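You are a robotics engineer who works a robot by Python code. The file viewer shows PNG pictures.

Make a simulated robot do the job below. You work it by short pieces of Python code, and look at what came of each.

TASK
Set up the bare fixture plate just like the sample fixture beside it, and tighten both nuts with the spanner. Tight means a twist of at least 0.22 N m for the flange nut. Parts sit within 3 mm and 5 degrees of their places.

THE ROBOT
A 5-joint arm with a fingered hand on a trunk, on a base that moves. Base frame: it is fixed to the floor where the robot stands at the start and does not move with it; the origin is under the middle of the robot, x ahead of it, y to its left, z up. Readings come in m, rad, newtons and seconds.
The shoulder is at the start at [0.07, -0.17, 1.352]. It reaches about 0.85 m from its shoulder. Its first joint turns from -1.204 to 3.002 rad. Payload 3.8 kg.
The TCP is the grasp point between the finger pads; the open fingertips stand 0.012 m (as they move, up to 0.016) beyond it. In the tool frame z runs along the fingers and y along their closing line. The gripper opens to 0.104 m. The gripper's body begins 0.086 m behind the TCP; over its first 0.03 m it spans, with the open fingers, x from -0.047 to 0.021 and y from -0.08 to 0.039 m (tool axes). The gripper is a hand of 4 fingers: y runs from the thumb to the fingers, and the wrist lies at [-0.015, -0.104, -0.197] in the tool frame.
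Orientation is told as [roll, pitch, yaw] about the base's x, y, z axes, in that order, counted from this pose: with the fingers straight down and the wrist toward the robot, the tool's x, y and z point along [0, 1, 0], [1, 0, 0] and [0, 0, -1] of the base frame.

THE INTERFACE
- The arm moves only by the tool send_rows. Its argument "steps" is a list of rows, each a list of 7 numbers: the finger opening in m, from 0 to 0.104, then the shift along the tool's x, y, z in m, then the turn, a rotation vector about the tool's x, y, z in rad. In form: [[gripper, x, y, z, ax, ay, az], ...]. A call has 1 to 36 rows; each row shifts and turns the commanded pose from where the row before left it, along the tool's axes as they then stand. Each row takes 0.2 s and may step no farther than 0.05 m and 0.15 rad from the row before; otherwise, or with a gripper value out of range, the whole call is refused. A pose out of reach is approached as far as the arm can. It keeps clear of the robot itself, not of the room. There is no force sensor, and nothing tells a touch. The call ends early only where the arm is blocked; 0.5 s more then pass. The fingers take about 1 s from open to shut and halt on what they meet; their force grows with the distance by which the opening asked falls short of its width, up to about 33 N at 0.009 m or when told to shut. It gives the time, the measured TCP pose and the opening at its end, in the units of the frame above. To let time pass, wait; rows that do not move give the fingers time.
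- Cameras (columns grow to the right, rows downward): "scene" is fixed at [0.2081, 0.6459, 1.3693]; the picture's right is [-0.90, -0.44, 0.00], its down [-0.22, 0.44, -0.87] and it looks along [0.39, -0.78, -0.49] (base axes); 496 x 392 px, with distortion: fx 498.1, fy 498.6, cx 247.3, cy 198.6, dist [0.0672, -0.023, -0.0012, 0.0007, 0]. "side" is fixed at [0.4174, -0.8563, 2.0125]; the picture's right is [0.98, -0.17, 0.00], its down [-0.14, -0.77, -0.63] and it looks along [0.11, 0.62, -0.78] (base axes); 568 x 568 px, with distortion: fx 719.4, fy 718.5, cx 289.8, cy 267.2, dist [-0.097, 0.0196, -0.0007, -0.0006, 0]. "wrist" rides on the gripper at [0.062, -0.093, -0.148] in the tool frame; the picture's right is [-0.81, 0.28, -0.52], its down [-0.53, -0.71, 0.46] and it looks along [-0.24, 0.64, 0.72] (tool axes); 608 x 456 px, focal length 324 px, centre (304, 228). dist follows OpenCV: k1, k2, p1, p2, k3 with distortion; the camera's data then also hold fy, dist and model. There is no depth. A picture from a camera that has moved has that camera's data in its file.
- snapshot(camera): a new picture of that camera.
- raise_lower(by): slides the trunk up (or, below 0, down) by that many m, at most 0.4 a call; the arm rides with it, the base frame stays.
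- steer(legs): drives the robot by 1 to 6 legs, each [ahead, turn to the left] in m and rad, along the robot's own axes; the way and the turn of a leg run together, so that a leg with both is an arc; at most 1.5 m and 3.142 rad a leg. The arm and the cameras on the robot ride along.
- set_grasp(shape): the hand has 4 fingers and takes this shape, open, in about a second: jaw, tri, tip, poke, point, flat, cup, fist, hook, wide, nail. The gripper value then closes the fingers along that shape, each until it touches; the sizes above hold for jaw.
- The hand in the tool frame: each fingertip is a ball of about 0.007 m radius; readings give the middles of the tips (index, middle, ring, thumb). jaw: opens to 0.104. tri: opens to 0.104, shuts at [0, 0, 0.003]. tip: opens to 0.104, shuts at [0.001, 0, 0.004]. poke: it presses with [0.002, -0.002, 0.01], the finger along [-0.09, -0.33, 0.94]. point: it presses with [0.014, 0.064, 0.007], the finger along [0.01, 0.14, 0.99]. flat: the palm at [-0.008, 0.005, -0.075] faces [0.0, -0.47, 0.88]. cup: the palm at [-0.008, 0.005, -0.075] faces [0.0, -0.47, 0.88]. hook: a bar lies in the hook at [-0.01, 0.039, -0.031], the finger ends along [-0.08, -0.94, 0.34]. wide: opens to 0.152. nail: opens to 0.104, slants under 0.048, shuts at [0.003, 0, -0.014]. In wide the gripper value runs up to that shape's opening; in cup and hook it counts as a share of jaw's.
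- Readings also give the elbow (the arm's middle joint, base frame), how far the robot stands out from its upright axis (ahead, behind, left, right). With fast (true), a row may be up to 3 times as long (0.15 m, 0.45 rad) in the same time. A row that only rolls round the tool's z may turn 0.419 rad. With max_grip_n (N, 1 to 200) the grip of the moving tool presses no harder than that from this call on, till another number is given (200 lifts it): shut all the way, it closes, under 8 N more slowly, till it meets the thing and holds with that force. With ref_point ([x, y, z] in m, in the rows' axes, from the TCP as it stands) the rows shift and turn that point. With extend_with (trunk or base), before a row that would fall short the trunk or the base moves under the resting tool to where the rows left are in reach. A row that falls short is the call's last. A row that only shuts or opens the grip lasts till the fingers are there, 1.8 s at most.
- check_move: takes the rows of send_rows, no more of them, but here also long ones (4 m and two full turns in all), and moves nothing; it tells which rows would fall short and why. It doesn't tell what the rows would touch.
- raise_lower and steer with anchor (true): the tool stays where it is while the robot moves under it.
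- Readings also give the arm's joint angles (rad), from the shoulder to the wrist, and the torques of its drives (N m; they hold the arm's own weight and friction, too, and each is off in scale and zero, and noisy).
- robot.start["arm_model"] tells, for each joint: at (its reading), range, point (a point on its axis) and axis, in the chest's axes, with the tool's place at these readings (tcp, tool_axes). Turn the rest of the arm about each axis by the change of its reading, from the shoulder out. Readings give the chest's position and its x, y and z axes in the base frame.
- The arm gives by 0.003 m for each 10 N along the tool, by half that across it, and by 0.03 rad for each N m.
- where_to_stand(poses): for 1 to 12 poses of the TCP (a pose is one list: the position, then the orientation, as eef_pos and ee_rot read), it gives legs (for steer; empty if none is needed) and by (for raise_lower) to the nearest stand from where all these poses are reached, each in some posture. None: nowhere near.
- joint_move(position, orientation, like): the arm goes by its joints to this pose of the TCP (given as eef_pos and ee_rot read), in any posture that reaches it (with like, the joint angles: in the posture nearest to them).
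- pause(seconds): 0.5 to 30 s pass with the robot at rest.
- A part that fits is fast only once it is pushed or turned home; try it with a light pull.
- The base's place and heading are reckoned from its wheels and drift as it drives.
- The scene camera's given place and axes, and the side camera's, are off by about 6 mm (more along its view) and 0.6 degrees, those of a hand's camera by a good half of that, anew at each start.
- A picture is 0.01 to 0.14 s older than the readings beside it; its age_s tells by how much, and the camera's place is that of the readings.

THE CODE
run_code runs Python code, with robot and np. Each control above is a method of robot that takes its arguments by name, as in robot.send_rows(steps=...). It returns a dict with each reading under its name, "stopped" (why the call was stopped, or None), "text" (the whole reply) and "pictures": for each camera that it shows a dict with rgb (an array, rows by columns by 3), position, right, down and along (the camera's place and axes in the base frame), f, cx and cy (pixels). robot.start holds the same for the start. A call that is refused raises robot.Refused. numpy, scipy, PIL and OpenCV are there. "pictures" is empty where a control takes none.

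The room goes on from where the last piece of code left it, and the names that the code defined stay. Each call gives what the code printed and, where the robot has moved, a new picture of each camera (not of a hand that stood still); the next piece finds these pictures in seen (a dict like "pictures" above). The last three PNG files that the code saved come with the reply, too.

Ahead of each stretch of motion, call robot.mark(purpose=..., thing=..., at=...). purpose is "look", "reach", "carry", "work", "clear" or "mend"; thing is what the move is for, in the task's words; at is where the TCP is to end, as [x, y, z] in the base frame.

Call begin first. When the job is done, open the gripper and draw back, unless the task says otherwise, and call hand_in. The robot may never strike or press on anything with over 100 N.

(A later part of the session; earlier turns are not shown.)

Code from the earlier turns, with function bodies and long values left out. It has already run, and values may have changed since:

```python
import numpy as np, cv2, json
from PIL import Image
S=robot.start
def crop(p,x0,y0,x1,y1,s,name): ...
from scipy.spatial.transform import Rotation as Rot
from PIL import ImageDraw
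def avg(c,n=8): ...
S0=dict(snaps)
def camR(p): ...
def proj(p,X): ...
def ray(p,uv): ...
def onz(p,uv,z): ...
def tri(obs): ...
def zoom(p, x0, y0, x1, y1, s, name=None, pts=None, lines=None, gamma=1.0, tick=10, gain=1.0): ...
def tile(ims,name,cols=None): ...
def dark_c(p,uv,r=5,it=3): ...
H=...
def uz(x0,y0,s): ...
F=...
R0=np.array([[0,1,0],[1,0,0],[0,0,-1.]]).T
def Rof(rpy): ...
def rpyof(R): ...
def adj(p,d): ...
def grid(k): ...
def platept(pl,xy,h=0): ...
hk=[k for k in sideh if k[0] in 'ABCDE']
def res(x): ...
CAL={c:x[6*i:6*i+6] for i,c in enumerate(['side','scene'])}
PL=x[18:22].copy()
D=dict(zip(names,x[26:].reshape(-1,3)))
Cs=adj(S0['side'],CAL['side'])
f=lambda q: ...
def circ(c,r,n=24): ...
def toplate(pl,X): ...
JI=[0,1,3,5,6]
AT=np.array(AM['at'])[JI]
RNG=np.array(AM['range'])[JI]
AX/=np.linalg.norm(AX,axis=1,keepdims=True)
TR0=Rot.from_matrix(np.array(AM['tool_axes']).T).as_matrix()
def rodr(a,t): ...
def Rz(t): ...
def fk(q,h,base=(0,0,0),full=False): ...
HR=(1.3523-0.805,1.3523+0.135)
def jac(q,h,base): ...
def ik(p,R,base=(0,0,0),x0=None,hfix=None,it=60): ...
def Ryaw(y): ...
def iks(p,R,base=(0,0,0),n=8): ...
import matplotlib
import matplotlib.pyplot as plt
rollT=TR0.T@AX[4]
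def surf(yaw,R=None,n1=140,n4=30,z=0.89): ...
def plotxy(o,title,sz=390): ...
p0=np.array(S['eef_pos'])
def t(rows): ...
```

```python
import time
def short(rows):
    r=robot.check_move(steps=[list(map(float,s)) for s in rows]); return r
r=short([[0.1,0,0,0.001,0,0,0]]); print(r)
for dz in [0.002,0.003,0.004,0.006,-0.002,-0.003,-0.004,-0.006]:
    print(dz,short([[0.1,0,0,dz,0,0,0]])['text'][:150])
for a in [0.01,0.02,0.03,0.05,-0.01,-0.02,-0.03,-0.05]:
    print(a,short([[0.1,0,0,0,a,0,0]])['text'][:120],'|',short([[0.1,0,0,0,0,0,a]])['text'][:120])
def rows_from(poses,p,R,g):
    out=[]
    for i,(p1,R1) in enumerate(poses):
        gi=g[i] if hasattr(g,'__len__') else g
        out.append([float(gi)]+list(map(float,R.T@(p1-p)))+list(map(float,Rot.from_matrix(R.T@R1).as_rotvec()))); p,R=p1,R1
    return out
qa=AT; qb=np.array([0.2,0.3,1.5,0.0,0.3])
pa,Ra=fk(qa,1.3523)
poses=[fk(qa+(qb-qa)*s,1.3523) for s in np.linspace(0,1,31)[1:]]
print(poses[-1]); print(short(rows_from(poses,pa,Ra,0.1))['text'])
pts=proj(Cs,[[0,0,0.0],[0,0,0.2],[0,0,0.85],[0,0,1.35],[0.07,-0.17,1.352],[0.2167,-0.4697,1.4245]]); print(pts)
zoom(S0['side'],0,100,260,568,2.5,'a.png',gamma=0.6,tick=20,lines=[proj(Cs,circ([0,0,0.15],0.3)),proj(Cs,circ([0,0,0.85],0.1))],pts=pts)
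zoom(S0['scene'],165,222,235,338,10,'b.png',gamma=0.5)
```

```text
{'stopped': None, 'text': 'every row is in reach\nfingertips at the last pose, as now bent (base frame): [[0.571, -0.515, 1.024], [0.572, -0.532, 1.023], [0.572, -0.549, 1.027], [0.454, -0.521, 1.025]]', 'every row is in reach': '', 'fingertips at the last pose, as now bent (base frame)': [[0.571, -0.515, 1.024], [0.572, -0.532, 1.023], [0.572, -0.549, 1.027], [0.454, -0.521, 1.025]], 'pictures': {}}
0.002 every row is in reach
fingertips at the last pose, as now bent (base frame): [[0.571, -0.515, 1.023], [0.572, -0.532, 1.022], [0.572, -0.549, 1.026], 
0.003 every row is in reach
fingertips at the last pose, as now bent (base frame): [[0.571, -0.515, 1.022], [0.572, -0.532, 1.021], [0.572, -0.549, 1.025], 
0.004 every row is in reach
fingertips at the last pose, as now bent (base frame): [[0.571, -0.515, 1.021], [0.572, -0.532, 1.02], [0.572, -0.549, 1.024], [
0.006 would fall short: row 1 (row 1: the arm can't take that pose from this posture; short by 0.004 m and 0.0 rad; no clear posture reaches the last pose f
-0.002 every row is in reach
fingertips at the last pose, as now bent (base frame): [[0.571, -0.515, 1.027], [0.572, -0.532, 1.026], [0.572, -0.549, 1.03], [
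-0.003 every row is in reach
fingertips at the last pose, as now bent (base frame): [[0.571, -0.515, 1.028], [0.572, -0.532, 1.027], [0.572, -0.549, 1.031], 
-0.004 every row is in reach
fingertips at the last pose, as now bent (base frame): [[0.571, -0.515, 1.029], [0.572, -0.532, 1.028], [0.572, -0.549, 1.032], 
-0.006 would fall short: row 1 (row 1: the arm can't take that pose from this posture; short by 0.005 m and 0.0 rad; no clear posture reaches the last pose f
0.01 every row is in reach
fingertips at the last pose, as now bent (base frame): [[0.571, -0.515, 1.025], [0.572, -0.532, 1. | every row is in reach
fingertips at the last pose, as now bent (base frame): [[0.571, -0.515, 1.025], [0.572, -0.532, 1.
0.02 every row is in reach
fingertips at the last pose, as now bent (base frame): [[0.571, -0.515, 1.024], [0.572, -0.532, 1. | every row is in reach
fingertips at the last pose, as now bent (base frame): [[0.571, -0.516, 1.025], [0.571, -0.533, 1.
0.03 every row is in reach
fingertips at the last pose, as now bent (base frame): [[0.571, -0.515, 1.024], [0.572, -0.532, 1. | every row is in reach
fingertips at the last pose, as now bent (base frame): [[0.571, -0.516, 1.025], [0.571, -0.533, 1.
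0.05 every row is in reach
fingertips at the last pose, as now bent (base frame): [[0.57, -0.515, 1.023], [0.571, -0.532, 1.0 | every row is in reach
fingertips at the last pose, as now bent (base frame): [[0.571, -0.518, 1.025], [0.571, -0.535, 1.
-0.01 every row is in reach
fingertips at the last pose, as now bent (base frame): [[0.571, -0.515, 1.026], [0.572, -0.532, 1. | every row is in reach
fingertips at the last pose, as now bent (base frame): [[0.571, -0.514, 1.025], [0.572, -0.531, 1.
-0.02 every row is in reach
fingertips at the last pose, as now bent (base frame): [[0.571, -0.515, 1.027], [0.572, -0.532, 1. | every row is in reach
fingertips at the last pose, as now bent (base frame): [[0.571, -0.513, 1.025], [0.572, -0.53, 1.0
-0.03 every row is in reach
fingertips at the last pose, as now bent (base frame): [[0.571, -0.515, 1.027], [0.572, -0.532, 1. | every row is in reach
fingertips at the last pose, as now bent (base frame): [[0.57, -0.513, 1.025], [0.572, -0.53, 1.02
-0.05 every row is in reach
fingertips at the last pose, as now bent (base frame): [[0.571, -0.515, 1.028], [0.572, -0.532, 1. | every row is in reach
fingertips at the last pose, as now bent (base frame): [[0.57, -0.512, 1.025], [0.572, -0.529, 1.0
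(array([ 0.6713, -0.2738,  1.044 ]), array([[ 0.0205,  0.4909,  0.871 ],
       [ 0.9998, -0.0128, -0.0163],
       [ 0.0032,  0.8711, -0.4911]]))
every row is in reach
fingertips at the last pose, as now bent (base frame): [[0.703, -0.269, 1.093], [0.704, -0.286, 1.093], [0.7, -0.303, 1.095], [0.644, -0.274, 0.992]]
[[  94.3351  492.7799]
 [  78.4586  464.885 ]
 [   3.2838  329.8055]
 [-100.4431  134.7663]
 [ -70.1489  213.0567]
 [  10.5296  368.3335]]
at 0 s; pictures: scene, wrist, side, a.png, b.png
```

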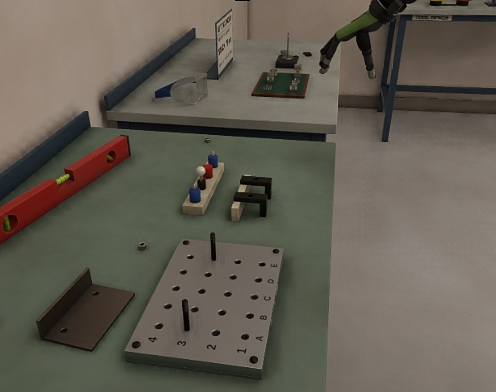

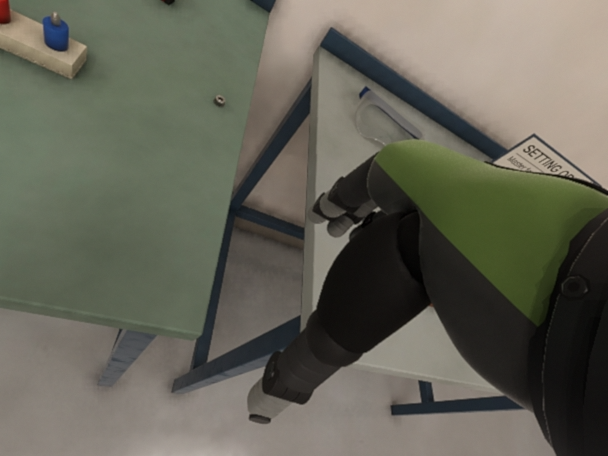

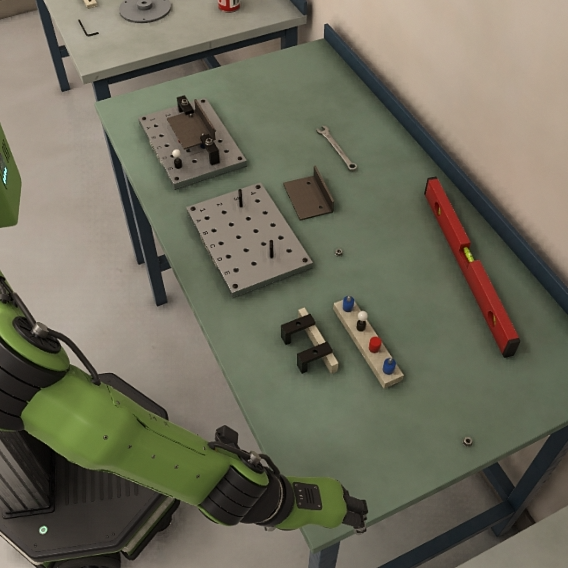

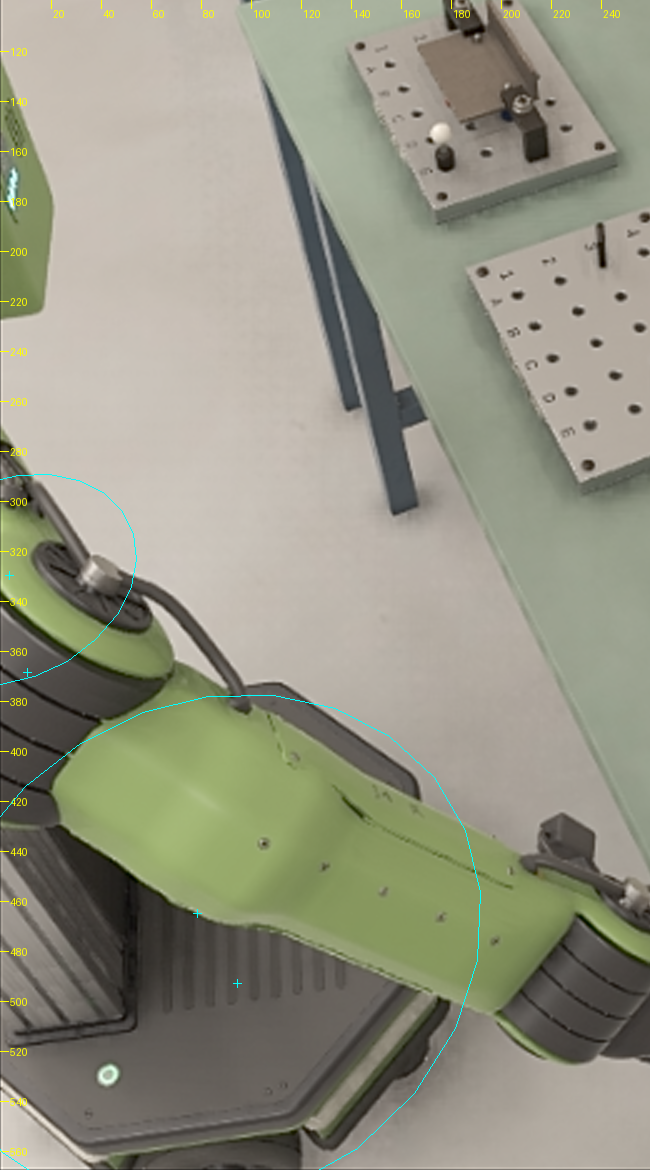

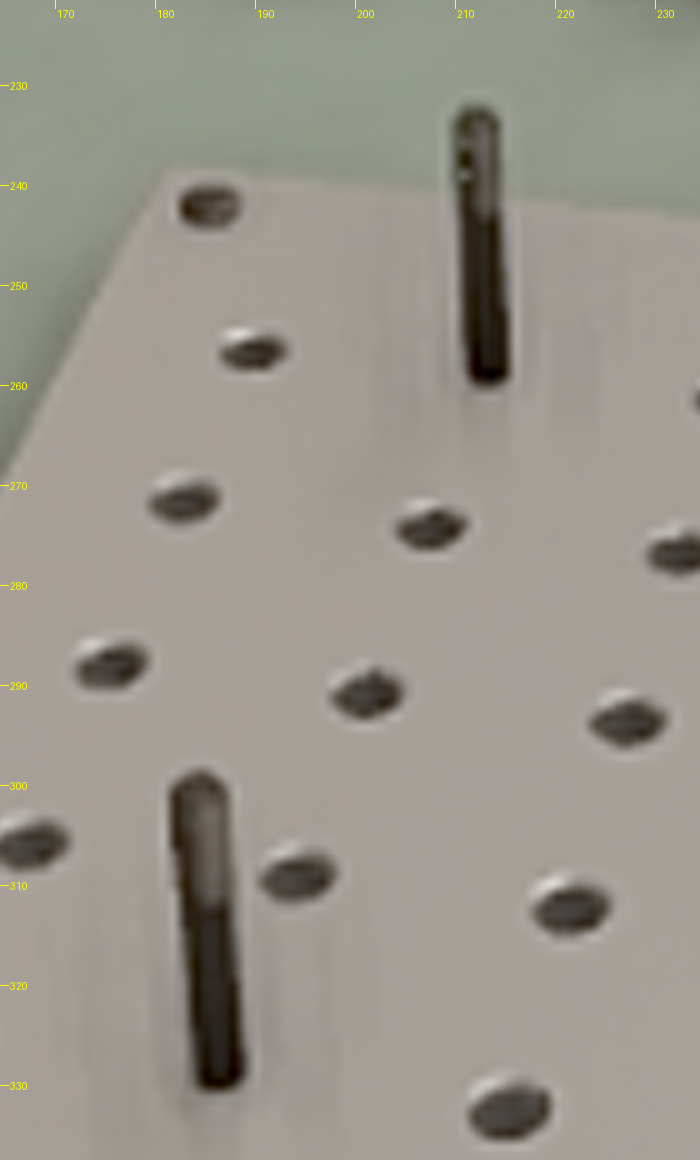

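```python
# work frame = plate frame (u along columns 1..4, v from E to A), z world
def W2P(X):
    X=np.array(X,float); return np.r_[toplate(PL,X)[:2],X[2]]
def P2W(X): return np.r_[platept(PL,X[:2])[:2],X[2]]
DP={k:W2P(v) for k,v in D.items()}
for k in DP: print(k,DP[k],end='; ')
ZP=PL[2]; B0=np.r_[W2P([0,0,0])[:2],-PL[3]]; print('\nbase',B0)
def ikt(p,h,base,q0,axT=(0,0,1),axW=(0,0,-1),off=(0,0,0),it=80):
    # put tool point off at p, tool axis axT along axW; the turn about that axis is free
    q=np.array(q0[:5],float); axT=np.array(axT,float); axW=np.array(axW,float); off=np.array(off,float)
    for _ in range(it):
        p1,R1,pts,axs=fk(q,h,base,True); p1=p1+R1@off; a=R1@axT
        e=np.r_[p-p1,0.2*(axW-a)]
        J=np.vstack([np.cross(axs,p1-pts).T,0.2*np.cross(axs,a).T])
        if np.linalg.norm(e)<1e-7: break
        d=np.linalg.solve(J.T@J+1e-7*np.eye(5),J.T@e); m=np.abs(d).max()
        if m>0.2: d*=0.2/m
        q=np.clip(q+d,RNG[:,0]+0.02,RNG[:,1]-0.02)
    return q,np.linalg.norm(e)
def yawof(R): return np.arctan2(R[1,1],R[0,1])
tg={k:np.r_[DP[k][:2],0.885] for k in ['b2','red','ball','b1']}
tg.update({k:np.r_[grid(k),0.885] for k in ['B3','D3','C2','E1']})
qs=np.array([0.0,0.1,1.5,-0.6,0.1])
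for hd in [5,10,15,20]:
  for h in [1.25,1.30,1.3523]:
    b=np.r_[B0[:2],np.radians(hd)]; s=''
    for k,p in tg.items():
        q,e=ikt(p,h,b,qs); q2,e2=ikt(p+[0,0,0.08],h,b,q)
        s+=f"{k}:{np.degrees(yawof(fk(q,h,b)[1])):.0f}/{np.degrees(yawof(fk(q2,h,b)[1])):.0f}{'!' if max(e,e2)>1e-5 else ''} "
    print(hd,h,s)
b=np.r_[B0[:2],np.radians(12)]
for k,p in tg.items(): print(k,ikt(p,1.28,b,qs))
```

```text
ball [ 0.1602 -0.3936  0.9087]; red [ 0.1597 -0.446   0.894 ]; b1tip [ 0.1592 -0.3422  0.9063]; b1 [ 0.16   -0.3414  0.894 ]; b2tip [ 0.1597 -0.4972  0.9063]; b2 [ 0.1603 -0.4974  0.894 ]; rk1 [ 0.1404 -0.3193  0.8691]; rk2 [ 0.1401 -0.5194  0.869 ]; rk3 [ 0.1798 -0.5199  0.869 ]; rk2b [ 0.1406 -0.5194  0.8486]; c1h [ 0.05   -0.3453  0.8885]; c1a [ 0.0183 -0.3353  0.889 ]; c1b [ 0.0185 -0.3555  0.8885]; c1c [ 0.0813 -0.3555  0.8879]; c1d [ 0.0811 -0.3345  0.8884]; c2h [ 0.0505 -0.4148  0.8885]; c2a [ 0.0182 -0.405   0.8883]; c2b [ 0.0188 -0.4263  0.8872]; c2c [ 0.0812 -0.4257  0.8878]; c2d [ 0.0812 -0.4043  0.8879]; wb1 [ 0.0672 -0.3097  0.8791]; wb2 [ 0.0815 -0.3102  0.8787]; brA [0.2013 0.041  0.8529]; brE [ 0.1865 -0.0773  0.8529]; brwA [0.2769 0.0307 0.8843]; brwE [ 0.2618 -0.0866  0.8852]; brhA [0.2541 0.0146 0.8549]; brhE [ 0.2438 -0.0649  0.8547]; nut1 [ 0.2186 -0.1981  0.8565]; nut2 [ 0.2181 -0.6775  0.8565]; stA [ 0.0802 -0.0006  0.9192]; stE [ 0.0803 -0.1601  0.9192]; 
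base [-0.4673 -0.0886 -0.2815]
5 1.25 b2:-51/-53 red:-42/-45 ball:-33/-35 b1:-23/-25 B3:37/40 D3:21/22 C2:32/35 E1:15/17 
5 1.3 b2:-48/-52 red:-39/-43 ball:-30/-34 b1:-21/-24 B3:35/38 D3:19/21 C2:29/33 E1:14/16 
5 1.3523 b2:-44/-49 red:-36/-41 ball:-28/-32 b1:-19/-22 B3:32/36 D3:18/20 C2:27/31 E1:13/15 
10 1.25 b2:-61/-64 red:-51/-55 ball:-41/-44 b1:-30/-33 B3:32/34 D3:16/17 C2:27/29 E1:11/11! 
10 1.3 b2:-57/-63 red:-48/-53 ball:-37/-42 b1:-27/-31 B3:30/33 D3:16/16 C2:25/28 E1:11/11 
10 1.3523 b2:-52/-59 red:-43/-50 ball:-34/-39 b1:-24/-29 B3:29/31 D3:15/16 C2:24/26 E1:11/11 
15 1.25 b2:-75/-78 red:-64/-68 ball:-51/-55 b1:-38/-42 B3:27/29 D3:11/11 C2:22/23 E1:6/5! 
15 1.3 b2:-70/-77 red:-59/-66 ball:-47/-53 b1:-35/-40 B3:26/28 D3:11/11 C2:21/22 E1:7/6 
15 1.3523 b2:-63/-73 red:-52/-62 ball:-41/-49 b1:-30/-37 B3:25/27 D3:12/11 C2:21/22 E1:8/7 
20 1.25 b2:-96/-97! red:-83/-84! ball:-66/-69! b1:-50/-55 B3:23/23 D3:6/4 C2:17/17 E1:1/-1! 
20 1.3 b2:-90/-98 red:-76/-85 ball:-60/-69 b1:-45/-53 B3:22/23 D3:7/5 C2:18/17 E1:4/0 
20 1.3523 b2:-79/-94 red:-67/-80 ball:-52/-64 b1:-38/-48 B3:22/23 D3:9/7 C2:18/18 E1:6/2 
b2 (array([ 0.4371,  0.637 ,  1.3019, -1.5051,  1.1099]), np.float64(1.2694104776565327e-11))
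red (array([ 0.3858,  0.5805,  1.444 , -1.5128,  1.0058]), np.float64(1.102306492759107e-09))
ball (array([ 0.3566,  0.5107,  1.5481, -1.4973,  0.8654]), np.float64(2.4995097709937307e-08))
b1 (array([ 0.3437,  0.4296,  1.6205, -1.4765,  0.71  ]), np.float64(6.080205455369671e-10))
B3 (array([ 0.2764, -0.1925,  1.815 , -1.474 , -0.3105]), np.float64(2.0524757087312284e-11))
D3 (array([ 0.2113, -0.0229,  1.9284, -1.4944, -0.0368]), np.float64(3.207515621095333e-12))
C2 (array([ 0.1398, -0.1452,  2.015 , -1.5246, -0.24  ]), np.float64(1.1703277060588234e-11))
E1 (array([-0.028 ,  0.0391,  2.225 , -1.5523,  0.0652]), np.float64(5.215567992525392e-11))
at 0 s; pictures: none, as the robot has not moved
```

```python
def pinch_ik(p,psi,h,base,q0,off=(0,0,0)):
    q,e=ikt(p,h,base,q0,(0,1,0),(np.cos(psi),np.sin(psi),0),off,it=25)
    R=fk(q,h,base)[1]; tau=np.arctan2(-R[2,0],-R[2,2])   # >0: tool +x side is lower
    return q,e,tau
def stroke_range(p,h,base,q0,tmax,step=np.radians(5)):
    psi0=yawof(fk(q0,h,base)[1]); out=[]
    for sg in (-1,1):
        q=q0.copy(); psi=psi0
        for i in range(40):
            q1,e,tau=pinch_ik(p,psi+sg*step,h,base,q)
            if e>1e-5 or abs(tau)>tmax or np.abs(q1-q).max()>0.35: break
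            q=q1; psi+=sg*step
        out.append(psi)
    return out
t0=time.time(); best=[]
for x in np.arange(0.1,0.66,0.075):
  for y in np.arange(-0.65,-0.1,0.075):
    if not 0.42<np.hypot(x,y)<0.7: continue
    for h in [1.25,1.3,1.35,1.4,1.45,1.48]:
        p=np.array([x,y,0.915])
        for q0 in [AT,qs,np.array([-0.7,1.7,1.5,0.8,1.2])]:
            q,e=ikt(p,h,(0,0,0),q0,it=30)
            if e<1e-5:
                a,b_=stroke_range(p,h,(0,0,0),q,np.radians(15)); best.append((np.degrees(b_-a),x,y,h,np.degrees(a),np.degrees(b_),*q))
best.sort(reverse=True); print(time.time()-t0)
last=None
for r in best[:60]:
    if last is None or np.abs(np.array(r[:4])-last).max()>1e-3: print(np.round(r,2))
    last=np.array(r[:4])
```

```text
3.763108730316162
[60.    0.4  -0.5   1.25 36.36 96.36 -1.02  1.99  1.18  1.07  0.92]
[  60.      0.25   -0.5     1.45 -107.67  -47.67   -0.78    1.      1.79   -0.83    1.71]
[  60.      0.25   -0.43    1.4  -127.89  -67.89   -0.72    0.89    2.14   -1.37    1.81]
[55.    0.25 -0.65  1.3   6.93 61.93 -1.03  1.56  0.81  1.13  1.02]
[55.    0.32 -0.5   1.35 16.16 71.16 -1.04  1.68  1.39  0.63  1.  ]
[55.    0.4  -0.43  1.3  21.18 76.18 -0.95  1.89  1.58  0.5   1.16]
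[55.    0.32 -0.5   1.35 16.16 71.16 -1.04  1.68  1.39  0.63  1.  ]
[55.    0.32 -0.58  1.3  20.81 75.81 -1.04  1.73  1.07  1.    0.97]
[55.    0.32 -0.35  1.35 26.06 81.06 -1.03  1.75  1.9   0.17  1.  ]
[55.    0.32 -0.58  1.3  20.81 75.81 -1.04  1.73  1.07  1.    0.97]
[55.    0.32 -0.43  1.35 33.11 88.11 -1.09  1.81  1.58  0.57  0.85]
[  55.      0.25   -0.5     1.48 -128.17  -73.17   -0.58    0.79    1.7    -1.08    1.74]
[50.    0.32 -0.58  1.35 -3.34 46.66 -0.96  1.57  1.25  0.55  1.26]
[50.    0.25 -0.65  1.35 -9.04 40.96 -0.97  1.44  0.95  0.79  1.22]
[ 50.     0.18  -0.65   1.4  -17.42  32.58  -0.95   1.26   0.92   0.74   1.15]
[50.    0.4  -0.5   1.3  13.18 63.18 -0.94  1.8   1.39  0.57  1.26]
[50.    0.32 -0.58  1.35 -3.34 46.66 -0.96  1.57  1.25  0.55  1.26]
[50.    0.25 -0.65  1.35 -9.04 40.96 -0.97  1.44  0.95  0.79  1.22]
[50.    0.4  -0.5   1.3  13.18 63.18 -0.94  1.8   1.39  0.57  1.26]
[50.    0.4  -0.28  1.25 31.52 81.52 -0.83  2.1   2.06  0.13  1.31]
[45.    0.4  -0.35  1.3  16.15 61.15 -0.9   1.88  1.93  0.02  1.38]
[45.    0.18 -0.58  1.4  11.66 56.66 -1.11  1.36  1.12  0.83  0.81]
[45.    0.18 -0.65  1.35  4.49 49.49 -1.05  1.39  0.82  1.06  0.96]
[45.    0.1  -0.58  1.45 -6.21 38.79 -1.05  1.11  1.05  0.74  0.84]
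[ 45.     0.1   -0.65   1.48 -38.89   6.11  -0.82   0.99   0.83   0.51   1.24]
[45.    0.4  -0.35  1.3  16.15 61.15 -0.9   1.88  1.93  0.02  1.38]
[45.    0.25 -0.5   1.4  14.65 59.65 -1.08  1.48  1.42  0.54  0.89]
[45.    0.25 -0.58  1.4  -1.73 43.27 -0.99  1.38  1.23  0.53  1.12]
[ 45.     0.25  -0.65   1.4  -31.9   13.1   -0.9    1.32   1.12   0.32   1.49]
[ 45.     0.18  -0.58   1.45 -11.69  33.31  -0.97   1.16   1.18   0.48   1.04]
[45.    0.1  -0.58  1.45 -6.21 38.79 -1.05  1.11  1.05  0.74  0.84]
[ 45.     0.1   -0.65   1.48 -38.89   6.11  -0.82   0.99   0.83   0.51   1.24]
[ 45.     0.1   -0.65   1.45 -25.97  19.03  -0.89   1.06   0.82   0.68   1.14]
[ 45.     0.1   -0.65   1.4  -10.37  34.63  -1.     1.19   0.77   0.96   0.98]
[ 40.     0.62  -0.13   1.48 -16.09  23.91   0.46  -0.04   0.94  -0.75  -0.06]
[ 40.     0.62  -0.13   1.45 -15.91  24.09   0.44  -0.04   1.09  -0.88  -0.07]
[ 40.     0.62  -0.13   1.4  -15.6   24.4    0.43  -0.05   1.28  -1.06  -0.07]
[ 40.     0.62  -0.13   1.35 -15.29  24.71   0.44  -0.05   1.43  -1.23  -0.08]
[ 40.     0.62  -0.13   1.3  -14.99  25.01   0.49  -0.05   1.54  -1.38  -0.08]
at 0 s; pictures: none, as the robot has not moved
```

```python
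def Rty(psi,tau=0.): return Ryaw(psi)@rodr(np.array([0,1.,0]),-tau)
print(Rty(0,0.2))
seeds=[np.r_[qs,1.3],np.r_[0.3,0.6,1.4,-1.4,1.1,1.3],np.r_[AT,1.35],np.r_[-0.9,1.8,1.3,0.7,1.2,1.3],np.r_[-0.3,0.8,1.6,-1.1,1.7,1.4]]
def scan(p,psi,bxy,tau=0,hds=range(-30,91,10),hmin=1.05):
    out=[]
    for hd in hds:
        sols=[]
        for s in seeds:
            x,e=ik(np.array(p),Rty(np.radians(psi),np.radians(tau)),(*bxy,np.radians(hd)),s,it=40)
            if e<1e-5 and x[5]>hmin and not any(np.abs(x-o).max()<0.02 for o in sols): sols.append(x)
        out+=[(hd,x) for x in sols]
    return out
def show(nm,*a,**k):
    print(nm); 
    for hd,x in scan(*a,**k): print('   ',hd,x.round(2))
b=B0[:2]
show('br pick',[0.2695,-0.028,0.872],-7.4,b)
show('br place',[0.1005,-0.08,0.916],0,b)
show('clA place',[0.08,0.015,0.902],0,b)
show('clE place',[0.08,-0.175,0.902],0,b)
show('cl1 pick +90',[0.035,-0.345,0.883],90,b)
show('cl2 pick +90',[0.035,-0.415,0.883],90,b)
show('cl1 pick -90',[0.035,-0.345,0.883],-90,b)
show('cl2 pick -90 tilt',[0.035,-0.415,0.883],-90,b,tau=-25)
show('clE place tilt',[0.08,-0.175,0.902],0,b,tau=-25)
```

```text
[[ 0.      1.      0.    ]
 [ 0.9801  0.     -0.1987]
 [-0.1987  0.     -0.9801]]
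br pick
    40 [ 0.52  0.46  1.35 -1.39  0.69  1.26]
    50 [ 0.37  0.53  0.87 -0.86  0.9   1.43]
br place
    30 [ 0.25  0.32  2.13 -1.82  0.53  1.24]
    40 [-0.11  0.48  1.85 -1.28  0.87  1.4 ]
    50 [-0.29  0.62  1.71 -1.07  1.16  1.46]
    60 [-0.5   0.75  1.66 -0.96  1.49  1.48]
    70 [-0.78  0.93  1.69 -0.9   1.9   1.48]
clA place
    50 [-0.04  0.53  2.1  -1.67  1.    1.3 ]
    60 [-0.3   0.66  1.89 -1.34  1.33  1.4 ]
    70 [-0.5   0.75  1.76 -1.16  1.63  1.45]
    80 [-0.69  0.82  1.66 -1.03  1.92  1.48]
    90 [-0.9   0.88  1.62 -0.95  2.22  1.49]
clE place
    20 [-0.01  0.25  1.78 -1.17  0.43  1.4 ]
    30 [-0.14  0.4   1.6  -0.92  0.69  1.47]
    50 [-0.57  0.78  1.7  -0.84  1.41  1.47]
cl1 pick +90
    10 [-0.81  2.25  1.63  0.81  1.11  1.16]
    20 [-1.02  1.98  1.54  0.7   0.93  1.27]
    30 [-1.11  1.74  1.43  0.69  0.82  1.32]
    70 [-1.12  0.89  0.76  1.08  0.59  1.42]
    80 [-1.05  0.72  0.44  1.29  0.58  1.41]
cl2 pick +90
    10 [-0.93  2.15  1.41  0.95  0.97  1.19]
    20 [-1.08  1.91  1.32  0.89  0.84  1.27]
    30 [-1.15  1.68  1.22  0.9   0.75  1.32]
    70 [-1.13  0.87  0.46  1.38  0.57  1.36]
cl1 pick -90
    30 [-0.1   0.56  1.51 -1.73  2.06  1.44]
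cl2 pick -90 tilt
    20 [-0.3   0.8   2.   -1.68  2.33  1.31]
    30 [-0.51  0.83  1.79 -1.43  2.61  1.39]
    40 [-0.65  0.8   1.59 -1.25  2.82  1.45]
clE place tilt
    20 [-0.73  2.22  2.21 -0.5   2.77  1.17]
    30 [-0.81  1.73  2.13 -0.57  2.4   1.26]
    40 [-0.77  1.2   1.9  -0.47  1.99  1.36]
at 0 s; pictures: none, as the robot has not moved
```

```python
LOG=[]
class St: pass
st=St(); st.q=AT.copy(); st.h=1.3523; st.base=B0.copy(); st.g=0.1036; st.r=S; st.stand=0; st.shape='jaw'
pw=S['pictures']['wrist']; Rs_=Rof(S['ee_rot'])
MT0=Rs_.T@(np.array(pw['position'])-np.array(S['eef_pos'])); MR0=Rs_.T@camR(pw); print(MT0,MR0.T)
def note(r,tag=''):
    st.r=r; LOG.append(dict(tag=tag,q=st.q.copy(),stand=st.stand,**{k:v for k,v in r.items() if k not in('pictures','text')}))
    qr=np.array(r['joint angles'])[JI]
    print(f"[{tag}] t={r['time']} stop={r['stopped']} eef={r['eef_pos']} open={r['opening']} dq={(qr-st.q).round(4)} chest={r['chest position']} odo={r['robot x, y, heading']}")
    if 'short' in r['text'] or r['stopped']: print(r['text'])
    return r
def mark(purpose,thing,p): robot.mark(purpose=purpose,thing=thing,at=[float(round(a,4)) for a in P2W(np.array(p,float))])
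def turn(dth,ahead=0.0,tag='steer'):
    r=robot.steer(legs=[[float(ahead),float(dth)]])
    th=st.base[2]+dth/2; ch=ahead*(np.sinc(dth/2/np.pi))
    st.base=st.base+np.array([ch*np.cos(th),ch*np.sin(th),dth]); st.stand+=1
    return note(r,tag)
mark('reach','blue locating pin',np.r_[DP['b2'][:2],0.886])
r=turn(np.radians(10)-B0[2]); print(r['text'])
r=note(robot.set_grasp(shape='tri'),'tri'); st.shape='tri'; print(r['text'])
print(fk(st.q,st.h,st.base))
```

```text
[ 0.0642 -0.093  -0.1477] [[-0.8101  0.2755 -0.5176]
 [-0.5333 -0.7129  0.4553]
 [-0.2435  0.6449  0.7245]]
[steer] t=1.9 stop=None eef=[0.6978, -0.2238, 1.029] open=0.1036 dq=[-0.002   0.0009 -0.0015  0.0007  0.0009] chest=[0.0001, -0.0002, 1.3509] odo=[0.0003, -0.0023, 0.478]
time: 1.9
eef_pos: [0.6978, -0.2238, 1.029]
ee_rot: [-0.001, 0.002, 0.481]
opening: 0.1036
shape: jaw
fingertips: [[0.0054, 0.058, 0.003], [-0.0115, 0.0593, 0.0039], [-0.0276, 0.0595, -0.0005], [-0.0013, -0.0592, 0.0024]]
joint angles: [-0.927, 2.059, 0.0, 1.408, 0.0, 0.162, 2.059]
joint torques: [11.13, 8.09, 0.0, -2.87, 0.1, -0.28, 0.06]
elbow: [0.4089, -0.3167, 1.425]
trunk travel left (down, up): [-0.805, 0.135]
robot x, y, heading: [0.0003, -0.0023, 0.478]
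stands out: [0.589, 0.272, 0.309, 0.588]
chest position: [0.0001, -0.0002, 1.3509]
chest axes: [[0.8859, 0.4638, 0.0003], [-0.4638, 0.8859, 0.0007], [0.0, -0.0008, 1.0]]
[tri] t=2.8 stop=None eef=[0.6978, -0.2237, 1.0292] open=0.1022 dq=[ 0.      0.0009 -0.0015 -0.0003  0.0009] chest=[-0.0001, -0.0009, 1.352] odo=[0.0003, -0.0023, 0.478]
time: 2.8
eef_pos: [0.6978, -0.2237, 1.0292]
ee_rot: [-0.001, 0.002, 0.481]
opening: 0.1022
shape: tri
fingertips: [[0.0092, 0.0582, 0.003], [-0.0078, 0.0596, 0.0034], [-0.0249, -0.0073, -0.051], [0.0003, -0.0602, 0.0017]]
joint angles: [-0.925, 2.059, 0.0, 1.408, 0.0, 0.161, 2.059]
joint torques: [10.49, 8.65, -0.02, -3.07, 0.07, -0.28, 0.06]
elbow: [0.4089, -0.3167, 1.425]
trunk travel left (down, up): [-0.805, 0.135]
robot x, y, heading: [0.0003, -0.0023, 0.478]
stands out: [0.589, 0.272, 0.309, 0.587]
chest position: [-0.0001, -0.0009, 1.352]
chest axes: [[0.8863, 0.4631, 0.0], [-0.4631, 0.8863, 0.0003], [0.0001, -0.0003, 1.0]]
(array([ 0.128 , -0.512 ,  1.0287]), array([[-0.1736,  0.9848,  0.    ],
       [ 0.9848,  0.1736, -0.0002],
       [-0.0002,  0.    , -1.    ]]))
at 3 s; pictures: scene, wrist, side
```

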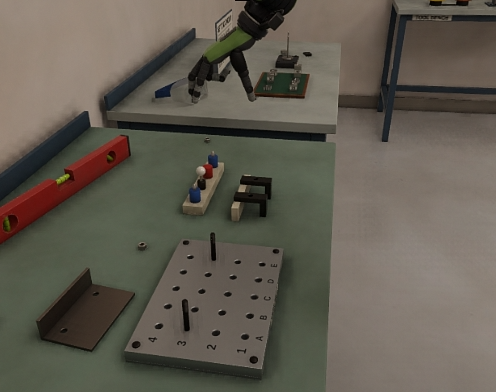

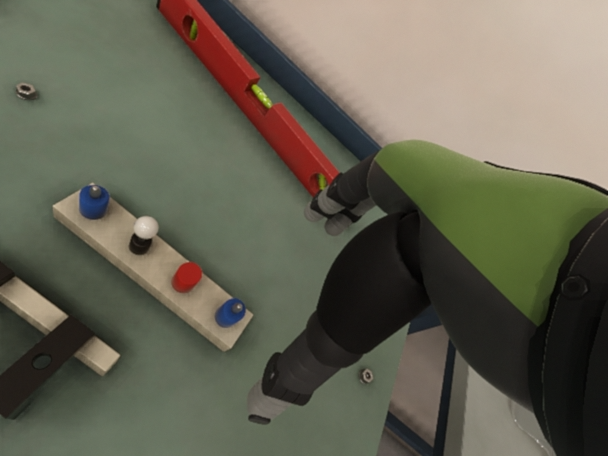

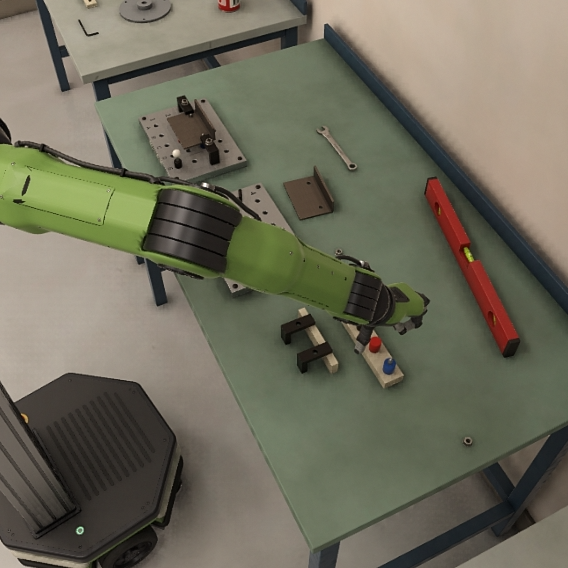

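```python
V={}
def view(name,cams=('wrist','scene','side'),n=6):
    v={c:avg(c,n) for c in cams}; v.update(q=st.q.copy(),qr=np.array(st.r['joint angles'])[JI],h=st.h,stand=st.stand,r={k:x for k,x in st.r.items() if k!='pictures'},base=st.base.copy()); V[name]=v; return v
V['v0']=dict(wrist=S0['wrist'],scene=S0['scene'],side=S0['side'],q=AT.copy(),qr=AT.copy(),h=1.3523,stand=0,r=S,base=B0.copy())
st.base[2]=B0[2]+0.481
v=view('v1')
zoom(v['wrist'],0,170,270,425,4.5,'a.png',tick=20,gamma=0.8)
tile([zoom(v['wrist'],8,73,48,113,14),zoom(v['wrist'],347,356,387,396,14)],'b.png')
zoom(v['scene'],180,0,300,110,9,'c.png',gamma=0.6)
```

```text
at 3 s; pictures: a.png, b.png, c.png
```

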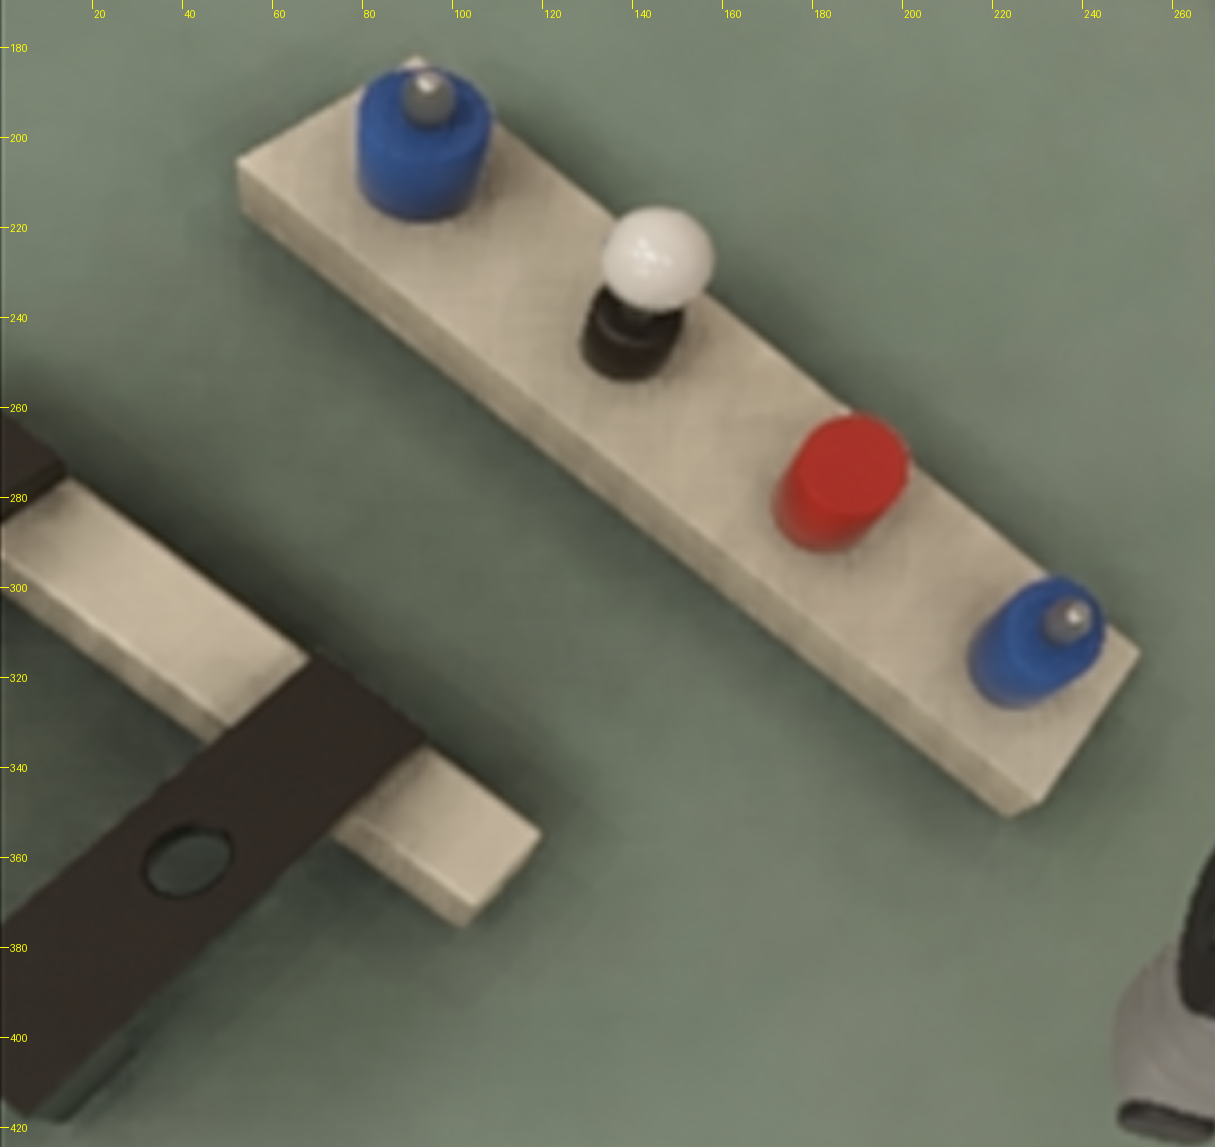

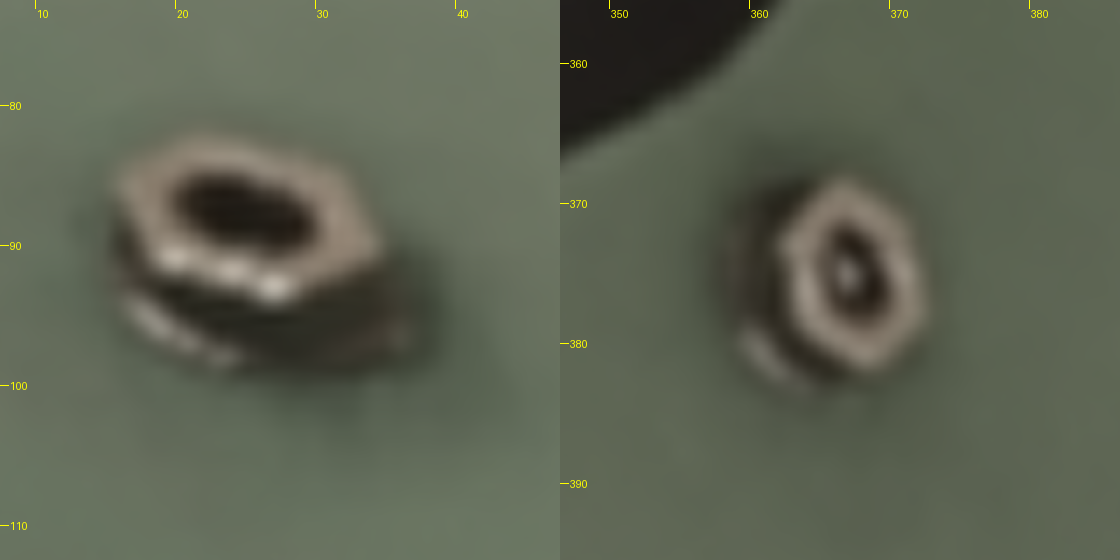

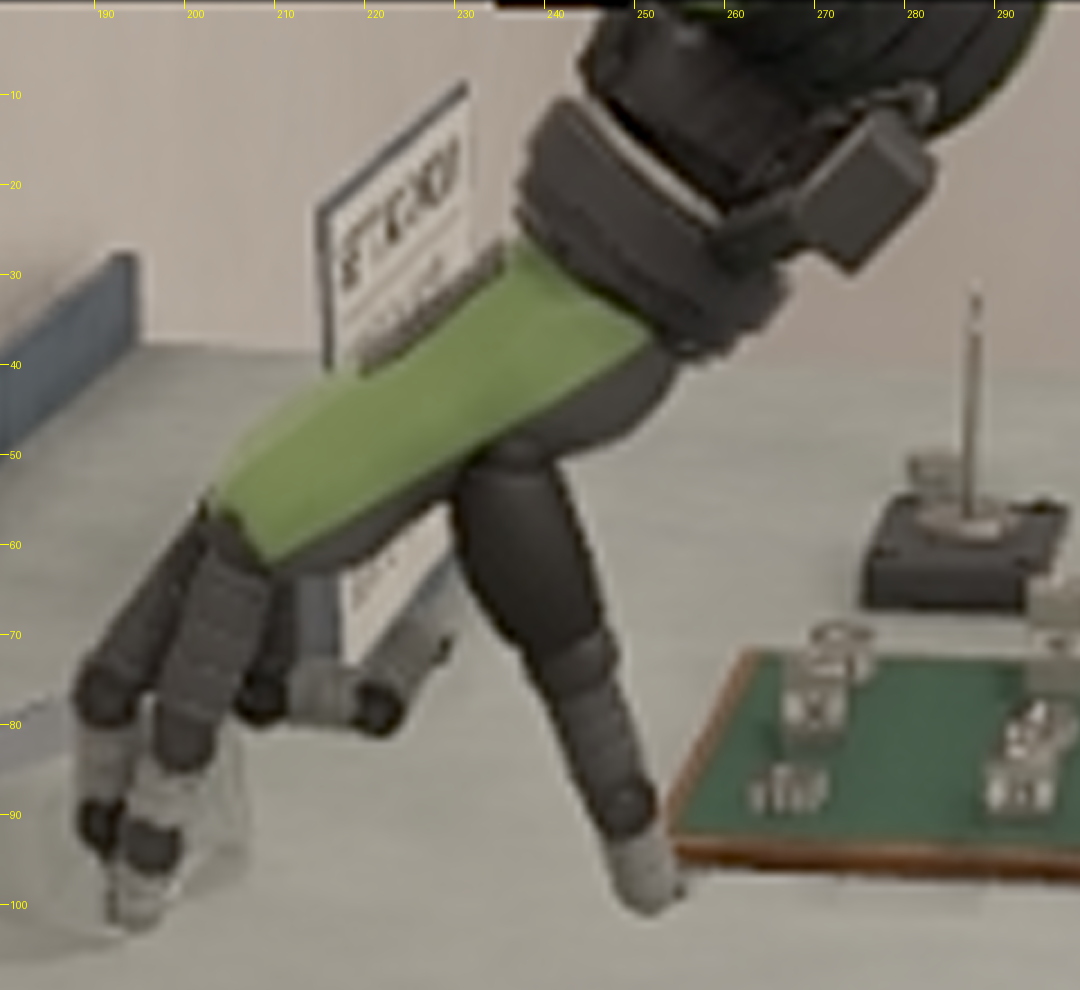

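```python
from scipy.sparse import lil_matrix
OBS=[]   # (view, cam, landmark, uv, sigma)
for c in ['side','scene']:
    for k in hk: OBS.append(('v0',c,k,H[c][k],0.15))
for k in F:
    for c,uv in F[k].items(): OBS.append(('v0',c,k,np.array(uv,float),0.4))
w=uz(0,170,4.5)
for k,uv,sg in [('ball',w(658,258),.25),('red',w(852,465),.3),('b1',w(425,110),.6),('b1tip',w(428,76),.6),('b2',w(1055,627),.6),('b2tip',w(1075,612),.6),('rk1',w(237,160),.4),('rk2',w(1043,800),.4),('rk3',w(1141,652),.4),('rk2b',w(1010,818),.5),('c2h',w(188,861),.3),('c2c',w(428,738),.5),('c2d',w(318,650),.5),('c1c',w(68,468),.5),('nut1',(25.0,87.9),.3),('nut2',(367.5,375.),.3)]:
    OBS.append(('v1','wrist',k,np.array(uv,float),sg))
MT0=np.array([0.062,-0.093,-0.148])
PAR={'side':CAL['side'].copy(),'scene':CAL['scene'].copy(),'mount':np.zeros(6),'zp':np.array([ZP]),'S0':B0.copy(),'S1':st.base.copy(),'qoff':np.zeros(5),'hoff':np.zeros(1)}
for k in DP: PAR['L'+k]=DP[k].copy()
STPRI={1:(0,np.array([0,0,0.481]),np.array([.002,.002,.01]))}  # stand: (previous stand, odometry step, sigma)
SAMEZ=[('b1','b2'),('b1','red'),('nut1','nut2'),('rk1','rk2'),('rk2','rk3'),('c1h','c2h'),('stA','stE'),('brA','brE'),('b1tip','b2tip'),('c2h','c2c'),('c2h','c2d'),('c1h','c1c'),('c1h','c1d'),('c1h','c1a'),('c1h','c1b'),('c2h','c2a'),('c2h','c2b'),('brhA','brhE'),('brwA','brwE')]
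def mkcam(p,pos,R):
    q=dict(p); q['position']=pos; q['right'],q['down'],q['along']=R.T; return q
def toolpose(vn,P=None):
    P=P or PAR; v=V[vn]; p,R=fk(v['q']+P['qoff'],v['h']+P['hoff'][0],P['S%d'%v['stand']])
    d=P.get('D'+vn)
    if d is not None: p=p+d[:3]; R=Rot.from_rotvec(d[3:]).as_matrix()@R
    return p,R
def cam(vn,c,P=None):
    P=P or PAR
    if c=='wrist':
        p,R=toolpose(vn,P); m=P['mount']
        return mkcam(V[vn][c],p+R@(MT0+m[:3]),R@Rot.from_rotvec(m[3:]).as_matrix()@MR0)
    a=adj(S0[c],P[c]); b=P['S0']; Rb=Rz(b[2])
    return mkcam(V[vn][c],Rb@a['position']+[b[0],b[1],0],Rb@camR(a))
def lm(k,P=None):
    P=P or PAR
    if 'L'+k in P: return P['L'+k]
    return np.r_[grid(k),P['zp'][0]]
def compose(b,d): return np.r_[b[:2]+Rz(b[2])[:2,:2]@d[:2],b[2]+d[2]]
def between(a,b): return np.r_[Rz(a[2])[:2,:2].T@(b[:2]-a[:2]),b[2]-a[2]]
EXTRA=[]
def solveBA(free=None,verbose=True):
    for vn,c,k,uv,sg in OBS:
        if c=='wrist' and 'D'+vn not in PAR: PAR['D'+vn]=np.zeros(6)
    keys=[k for k in PAR if free is None or k in free]; sizes=[len(PAR[k]) for k in keys]; off=np.r_[0,np.cumsum(sizes)]
    G={}
    for vn,c,k,uv,sg in OBS: G.setdefault((vn,c),[]).append((k,uv,sg))
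    blocks=[]
    for (vn,c),L in G.items():
        ks=[l[0] for l in L]; U=np.array([l[1] for l in L]); sg=np.array([l[2] for l in L])[:,None]
        dep=(['mount','qoff','hoff','S%d'%V[vn]['stand'],'D'+vn] if c=='wrist' else [c,'S0'])+['zp']+['L'+k for k in ks]
        blocks.append((dep,lambda P,vn=vn,c=c,ks=ks,U=U,sg=sg:((proj(cam(vn,c,P),[lm(k,P) for k in ks])-U)/sg).ravel(),(vn,c)))
    sc=np.r_[[.005]*3,[.008]*3]
    blocks+= [(['side'],lambda P:P['side']/sc,'side'),(['scene'],lambda P:P['scene']/sc,'scene'),(['mount'],lambda P:P['mount']/np.r_[[.0025]*3,[.004]*3],'mount'),(['qoff'],lambda P:P['qoff']/.003,'qoff'),(['hoff'],lambda P:P['hoff']/.0008,'hoff')]
    for k in PAR:
        if k[0]=='D': blocks.append(([k],lambda P,k=k:P[k]/np.r_[[.0005]*3,[.002]*3],k))
    for s,(s0,d,sg) in STPRI.items(): blocks.append((['S%d'%s,'S%d'%s0],lambda P,s=s,s0=s0,d=d,sg=sg:(between(P['S%d'%s0],P['S%d'%s])-d)/sg,'S%d'%s))
    for a,b in SAMEZ: blocks.append((['L'+a,'L'+b],lambda P,a=a,b=b:np.array([(P['L'+a][2]-P['L'+b][2])/.0002]),'z'))
    blocks+=EXTRA
    blocks=[b for b in blocks if any(d in keys for d in b[0])]
    idx={k:i for i,k in enumerate(keys)}
    for it in range(6):
        A=np.zeros((off[-1],off[-1])); g=np.zeros(off[-1]); cost=0;n=0
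        for dep,f,_ in blocks:
            r=f(PAR); wt=1/np.sqrt(np.maximum(1,np.abs(r)/2.5)); cols=[];J=[]
            for k in dict.fromkeys(dep):
                if k not in idx: continue
                for j in range(len(PAR[k])):
                    o=PAR[k][j]; PAR[k][j]=o+1e-6; J.append((f(PAR)-r)/1e-6*wt); PAR[k][j]=o; cols.append(off[idx[k]]+j)
            J=np.array(J); A[np.ix_(cols,cols)]+=J@J.T; g[cols]+=J@(r*wt); cost+=r@r; n+=len(r)
        d=-np.linalg.solve(A+1e-3*np.eye(len(A)),g)
        for k in keys: PAR[k]=PAR[k]+d[off[idx[k]]:off[idx[k]+1]]
        if np.abs(d).max()<2e-5: break
    if verbose:
        print('chi2',round(cost,1),n,{nm:round(float(np.sqrt(np.mean(f(PAR)**2))),2) for _,f,nm in blocks if isinstance(nm,tuple)})
        print('mount',PAR['mount'],'qoff',PAR['qoff'],'hoff',PAR['hoff'],'zp',PAR['zp'],'stand',PAR['S%d'%st.stand])
    st.base=PAR['S%d'%st.stand].copy()
    C=np.sqrt(np.diag(np.linalg.inv(A+1e-3*np.eye(len(A))))); return {k:C[off[idx[k]]:off[idx[k]+1]] for k in keys}
EXTRA.append((['scene','S0','qoff','hoff','Dv0'],lambda P:(proj(cam('v0','scene',P),(lambda pr:pr[0]+pr[1]@np.array([0,-0.06,0.002]))(toolpose('v0',P)))[0]-(371.4,74.5))/0.7,'th0'))
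EXTRA.append((['scene','S0','S1','qoff','hoff','Dv1'],lambda P:(proj(cam('v1','scene',P),(lambda pr:pr[0]+pr[1]@np.array([0,-0.06,0.002]))(toolpose('v1',P)))[0]-(251.2,97.7))/0.5,'th1'))
sd=solveBA()
for k in ['b1','ball','red','b2','rk1','rk2','rk2b','c2h','nut1','nut2']: print(k,lm(k),sd['L'+k])
print(PAR['S0'],sd['S1'],sd['zp'],PAR['Dv1'],EXTRA[0][1](PAR),EXTRA[1][1](PAR))
```

```text
chi2 51.9 302 {('v0', 'side'): 0.44, ('v0', 'scene'): 0.4, ('v0', 'wrist'): 0.37, ('v1', 'wrist'): 0.42}
mount [-0.001  -0.001   0.0007  0.0009 -0.0004  0.0005] qoff [ 0.0004  0.0002 -0.0009 -0.0003 -0.    ] hoff [0.0001] zp [0.8698] stand [-0.4669 -0.0874  0.1882]
b1 [ 0.1602 -0.3412  0.8959] [0.0005 0.0006 0.0017]
ball [ 0.1601 -0.3936  0.9105] [0.0005 0.0005 0.0018]
red [ 0.1594 -0.4452  0.8959] [0.0005 0.0005 0.0017]
b2 [ 0.1601 -0.4972  0.8959] [0.0006 0.0006 0.0017]
rk1 [ 0.1405 -0.3197  0.8709] [0.0004 0.0005 0.0017]
rk2 [ 0.1403 -0.5194  0.8709] [0.0005 0.0006 0.0017]
rk2b [ 0.1402 -0.5195  0.8512] [0.0007 0.0006 0.0019]
c2h [ 0.0502 -0.4145  0.89  ] [0.0004 0.0005 0.0017]
nut1 [ 0.2186 -0.1981  0.8585] [0.0005 0.0006 0.0018]
nut2 [ 0.218  -0.6771  0.8585] [0.0007 0.0008 0.0018]
[-0.4671 -0.0872 -0.282 ] [0.0018 0.0027 0.0034] [0.0017] [ 0.     -0.     -0.0001 -0.      0.0004 -0.0004] [0.3032 0.8477] [-0.0268 -0.2535]
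at 3 s; pictures: none, as the robot has not moved
```

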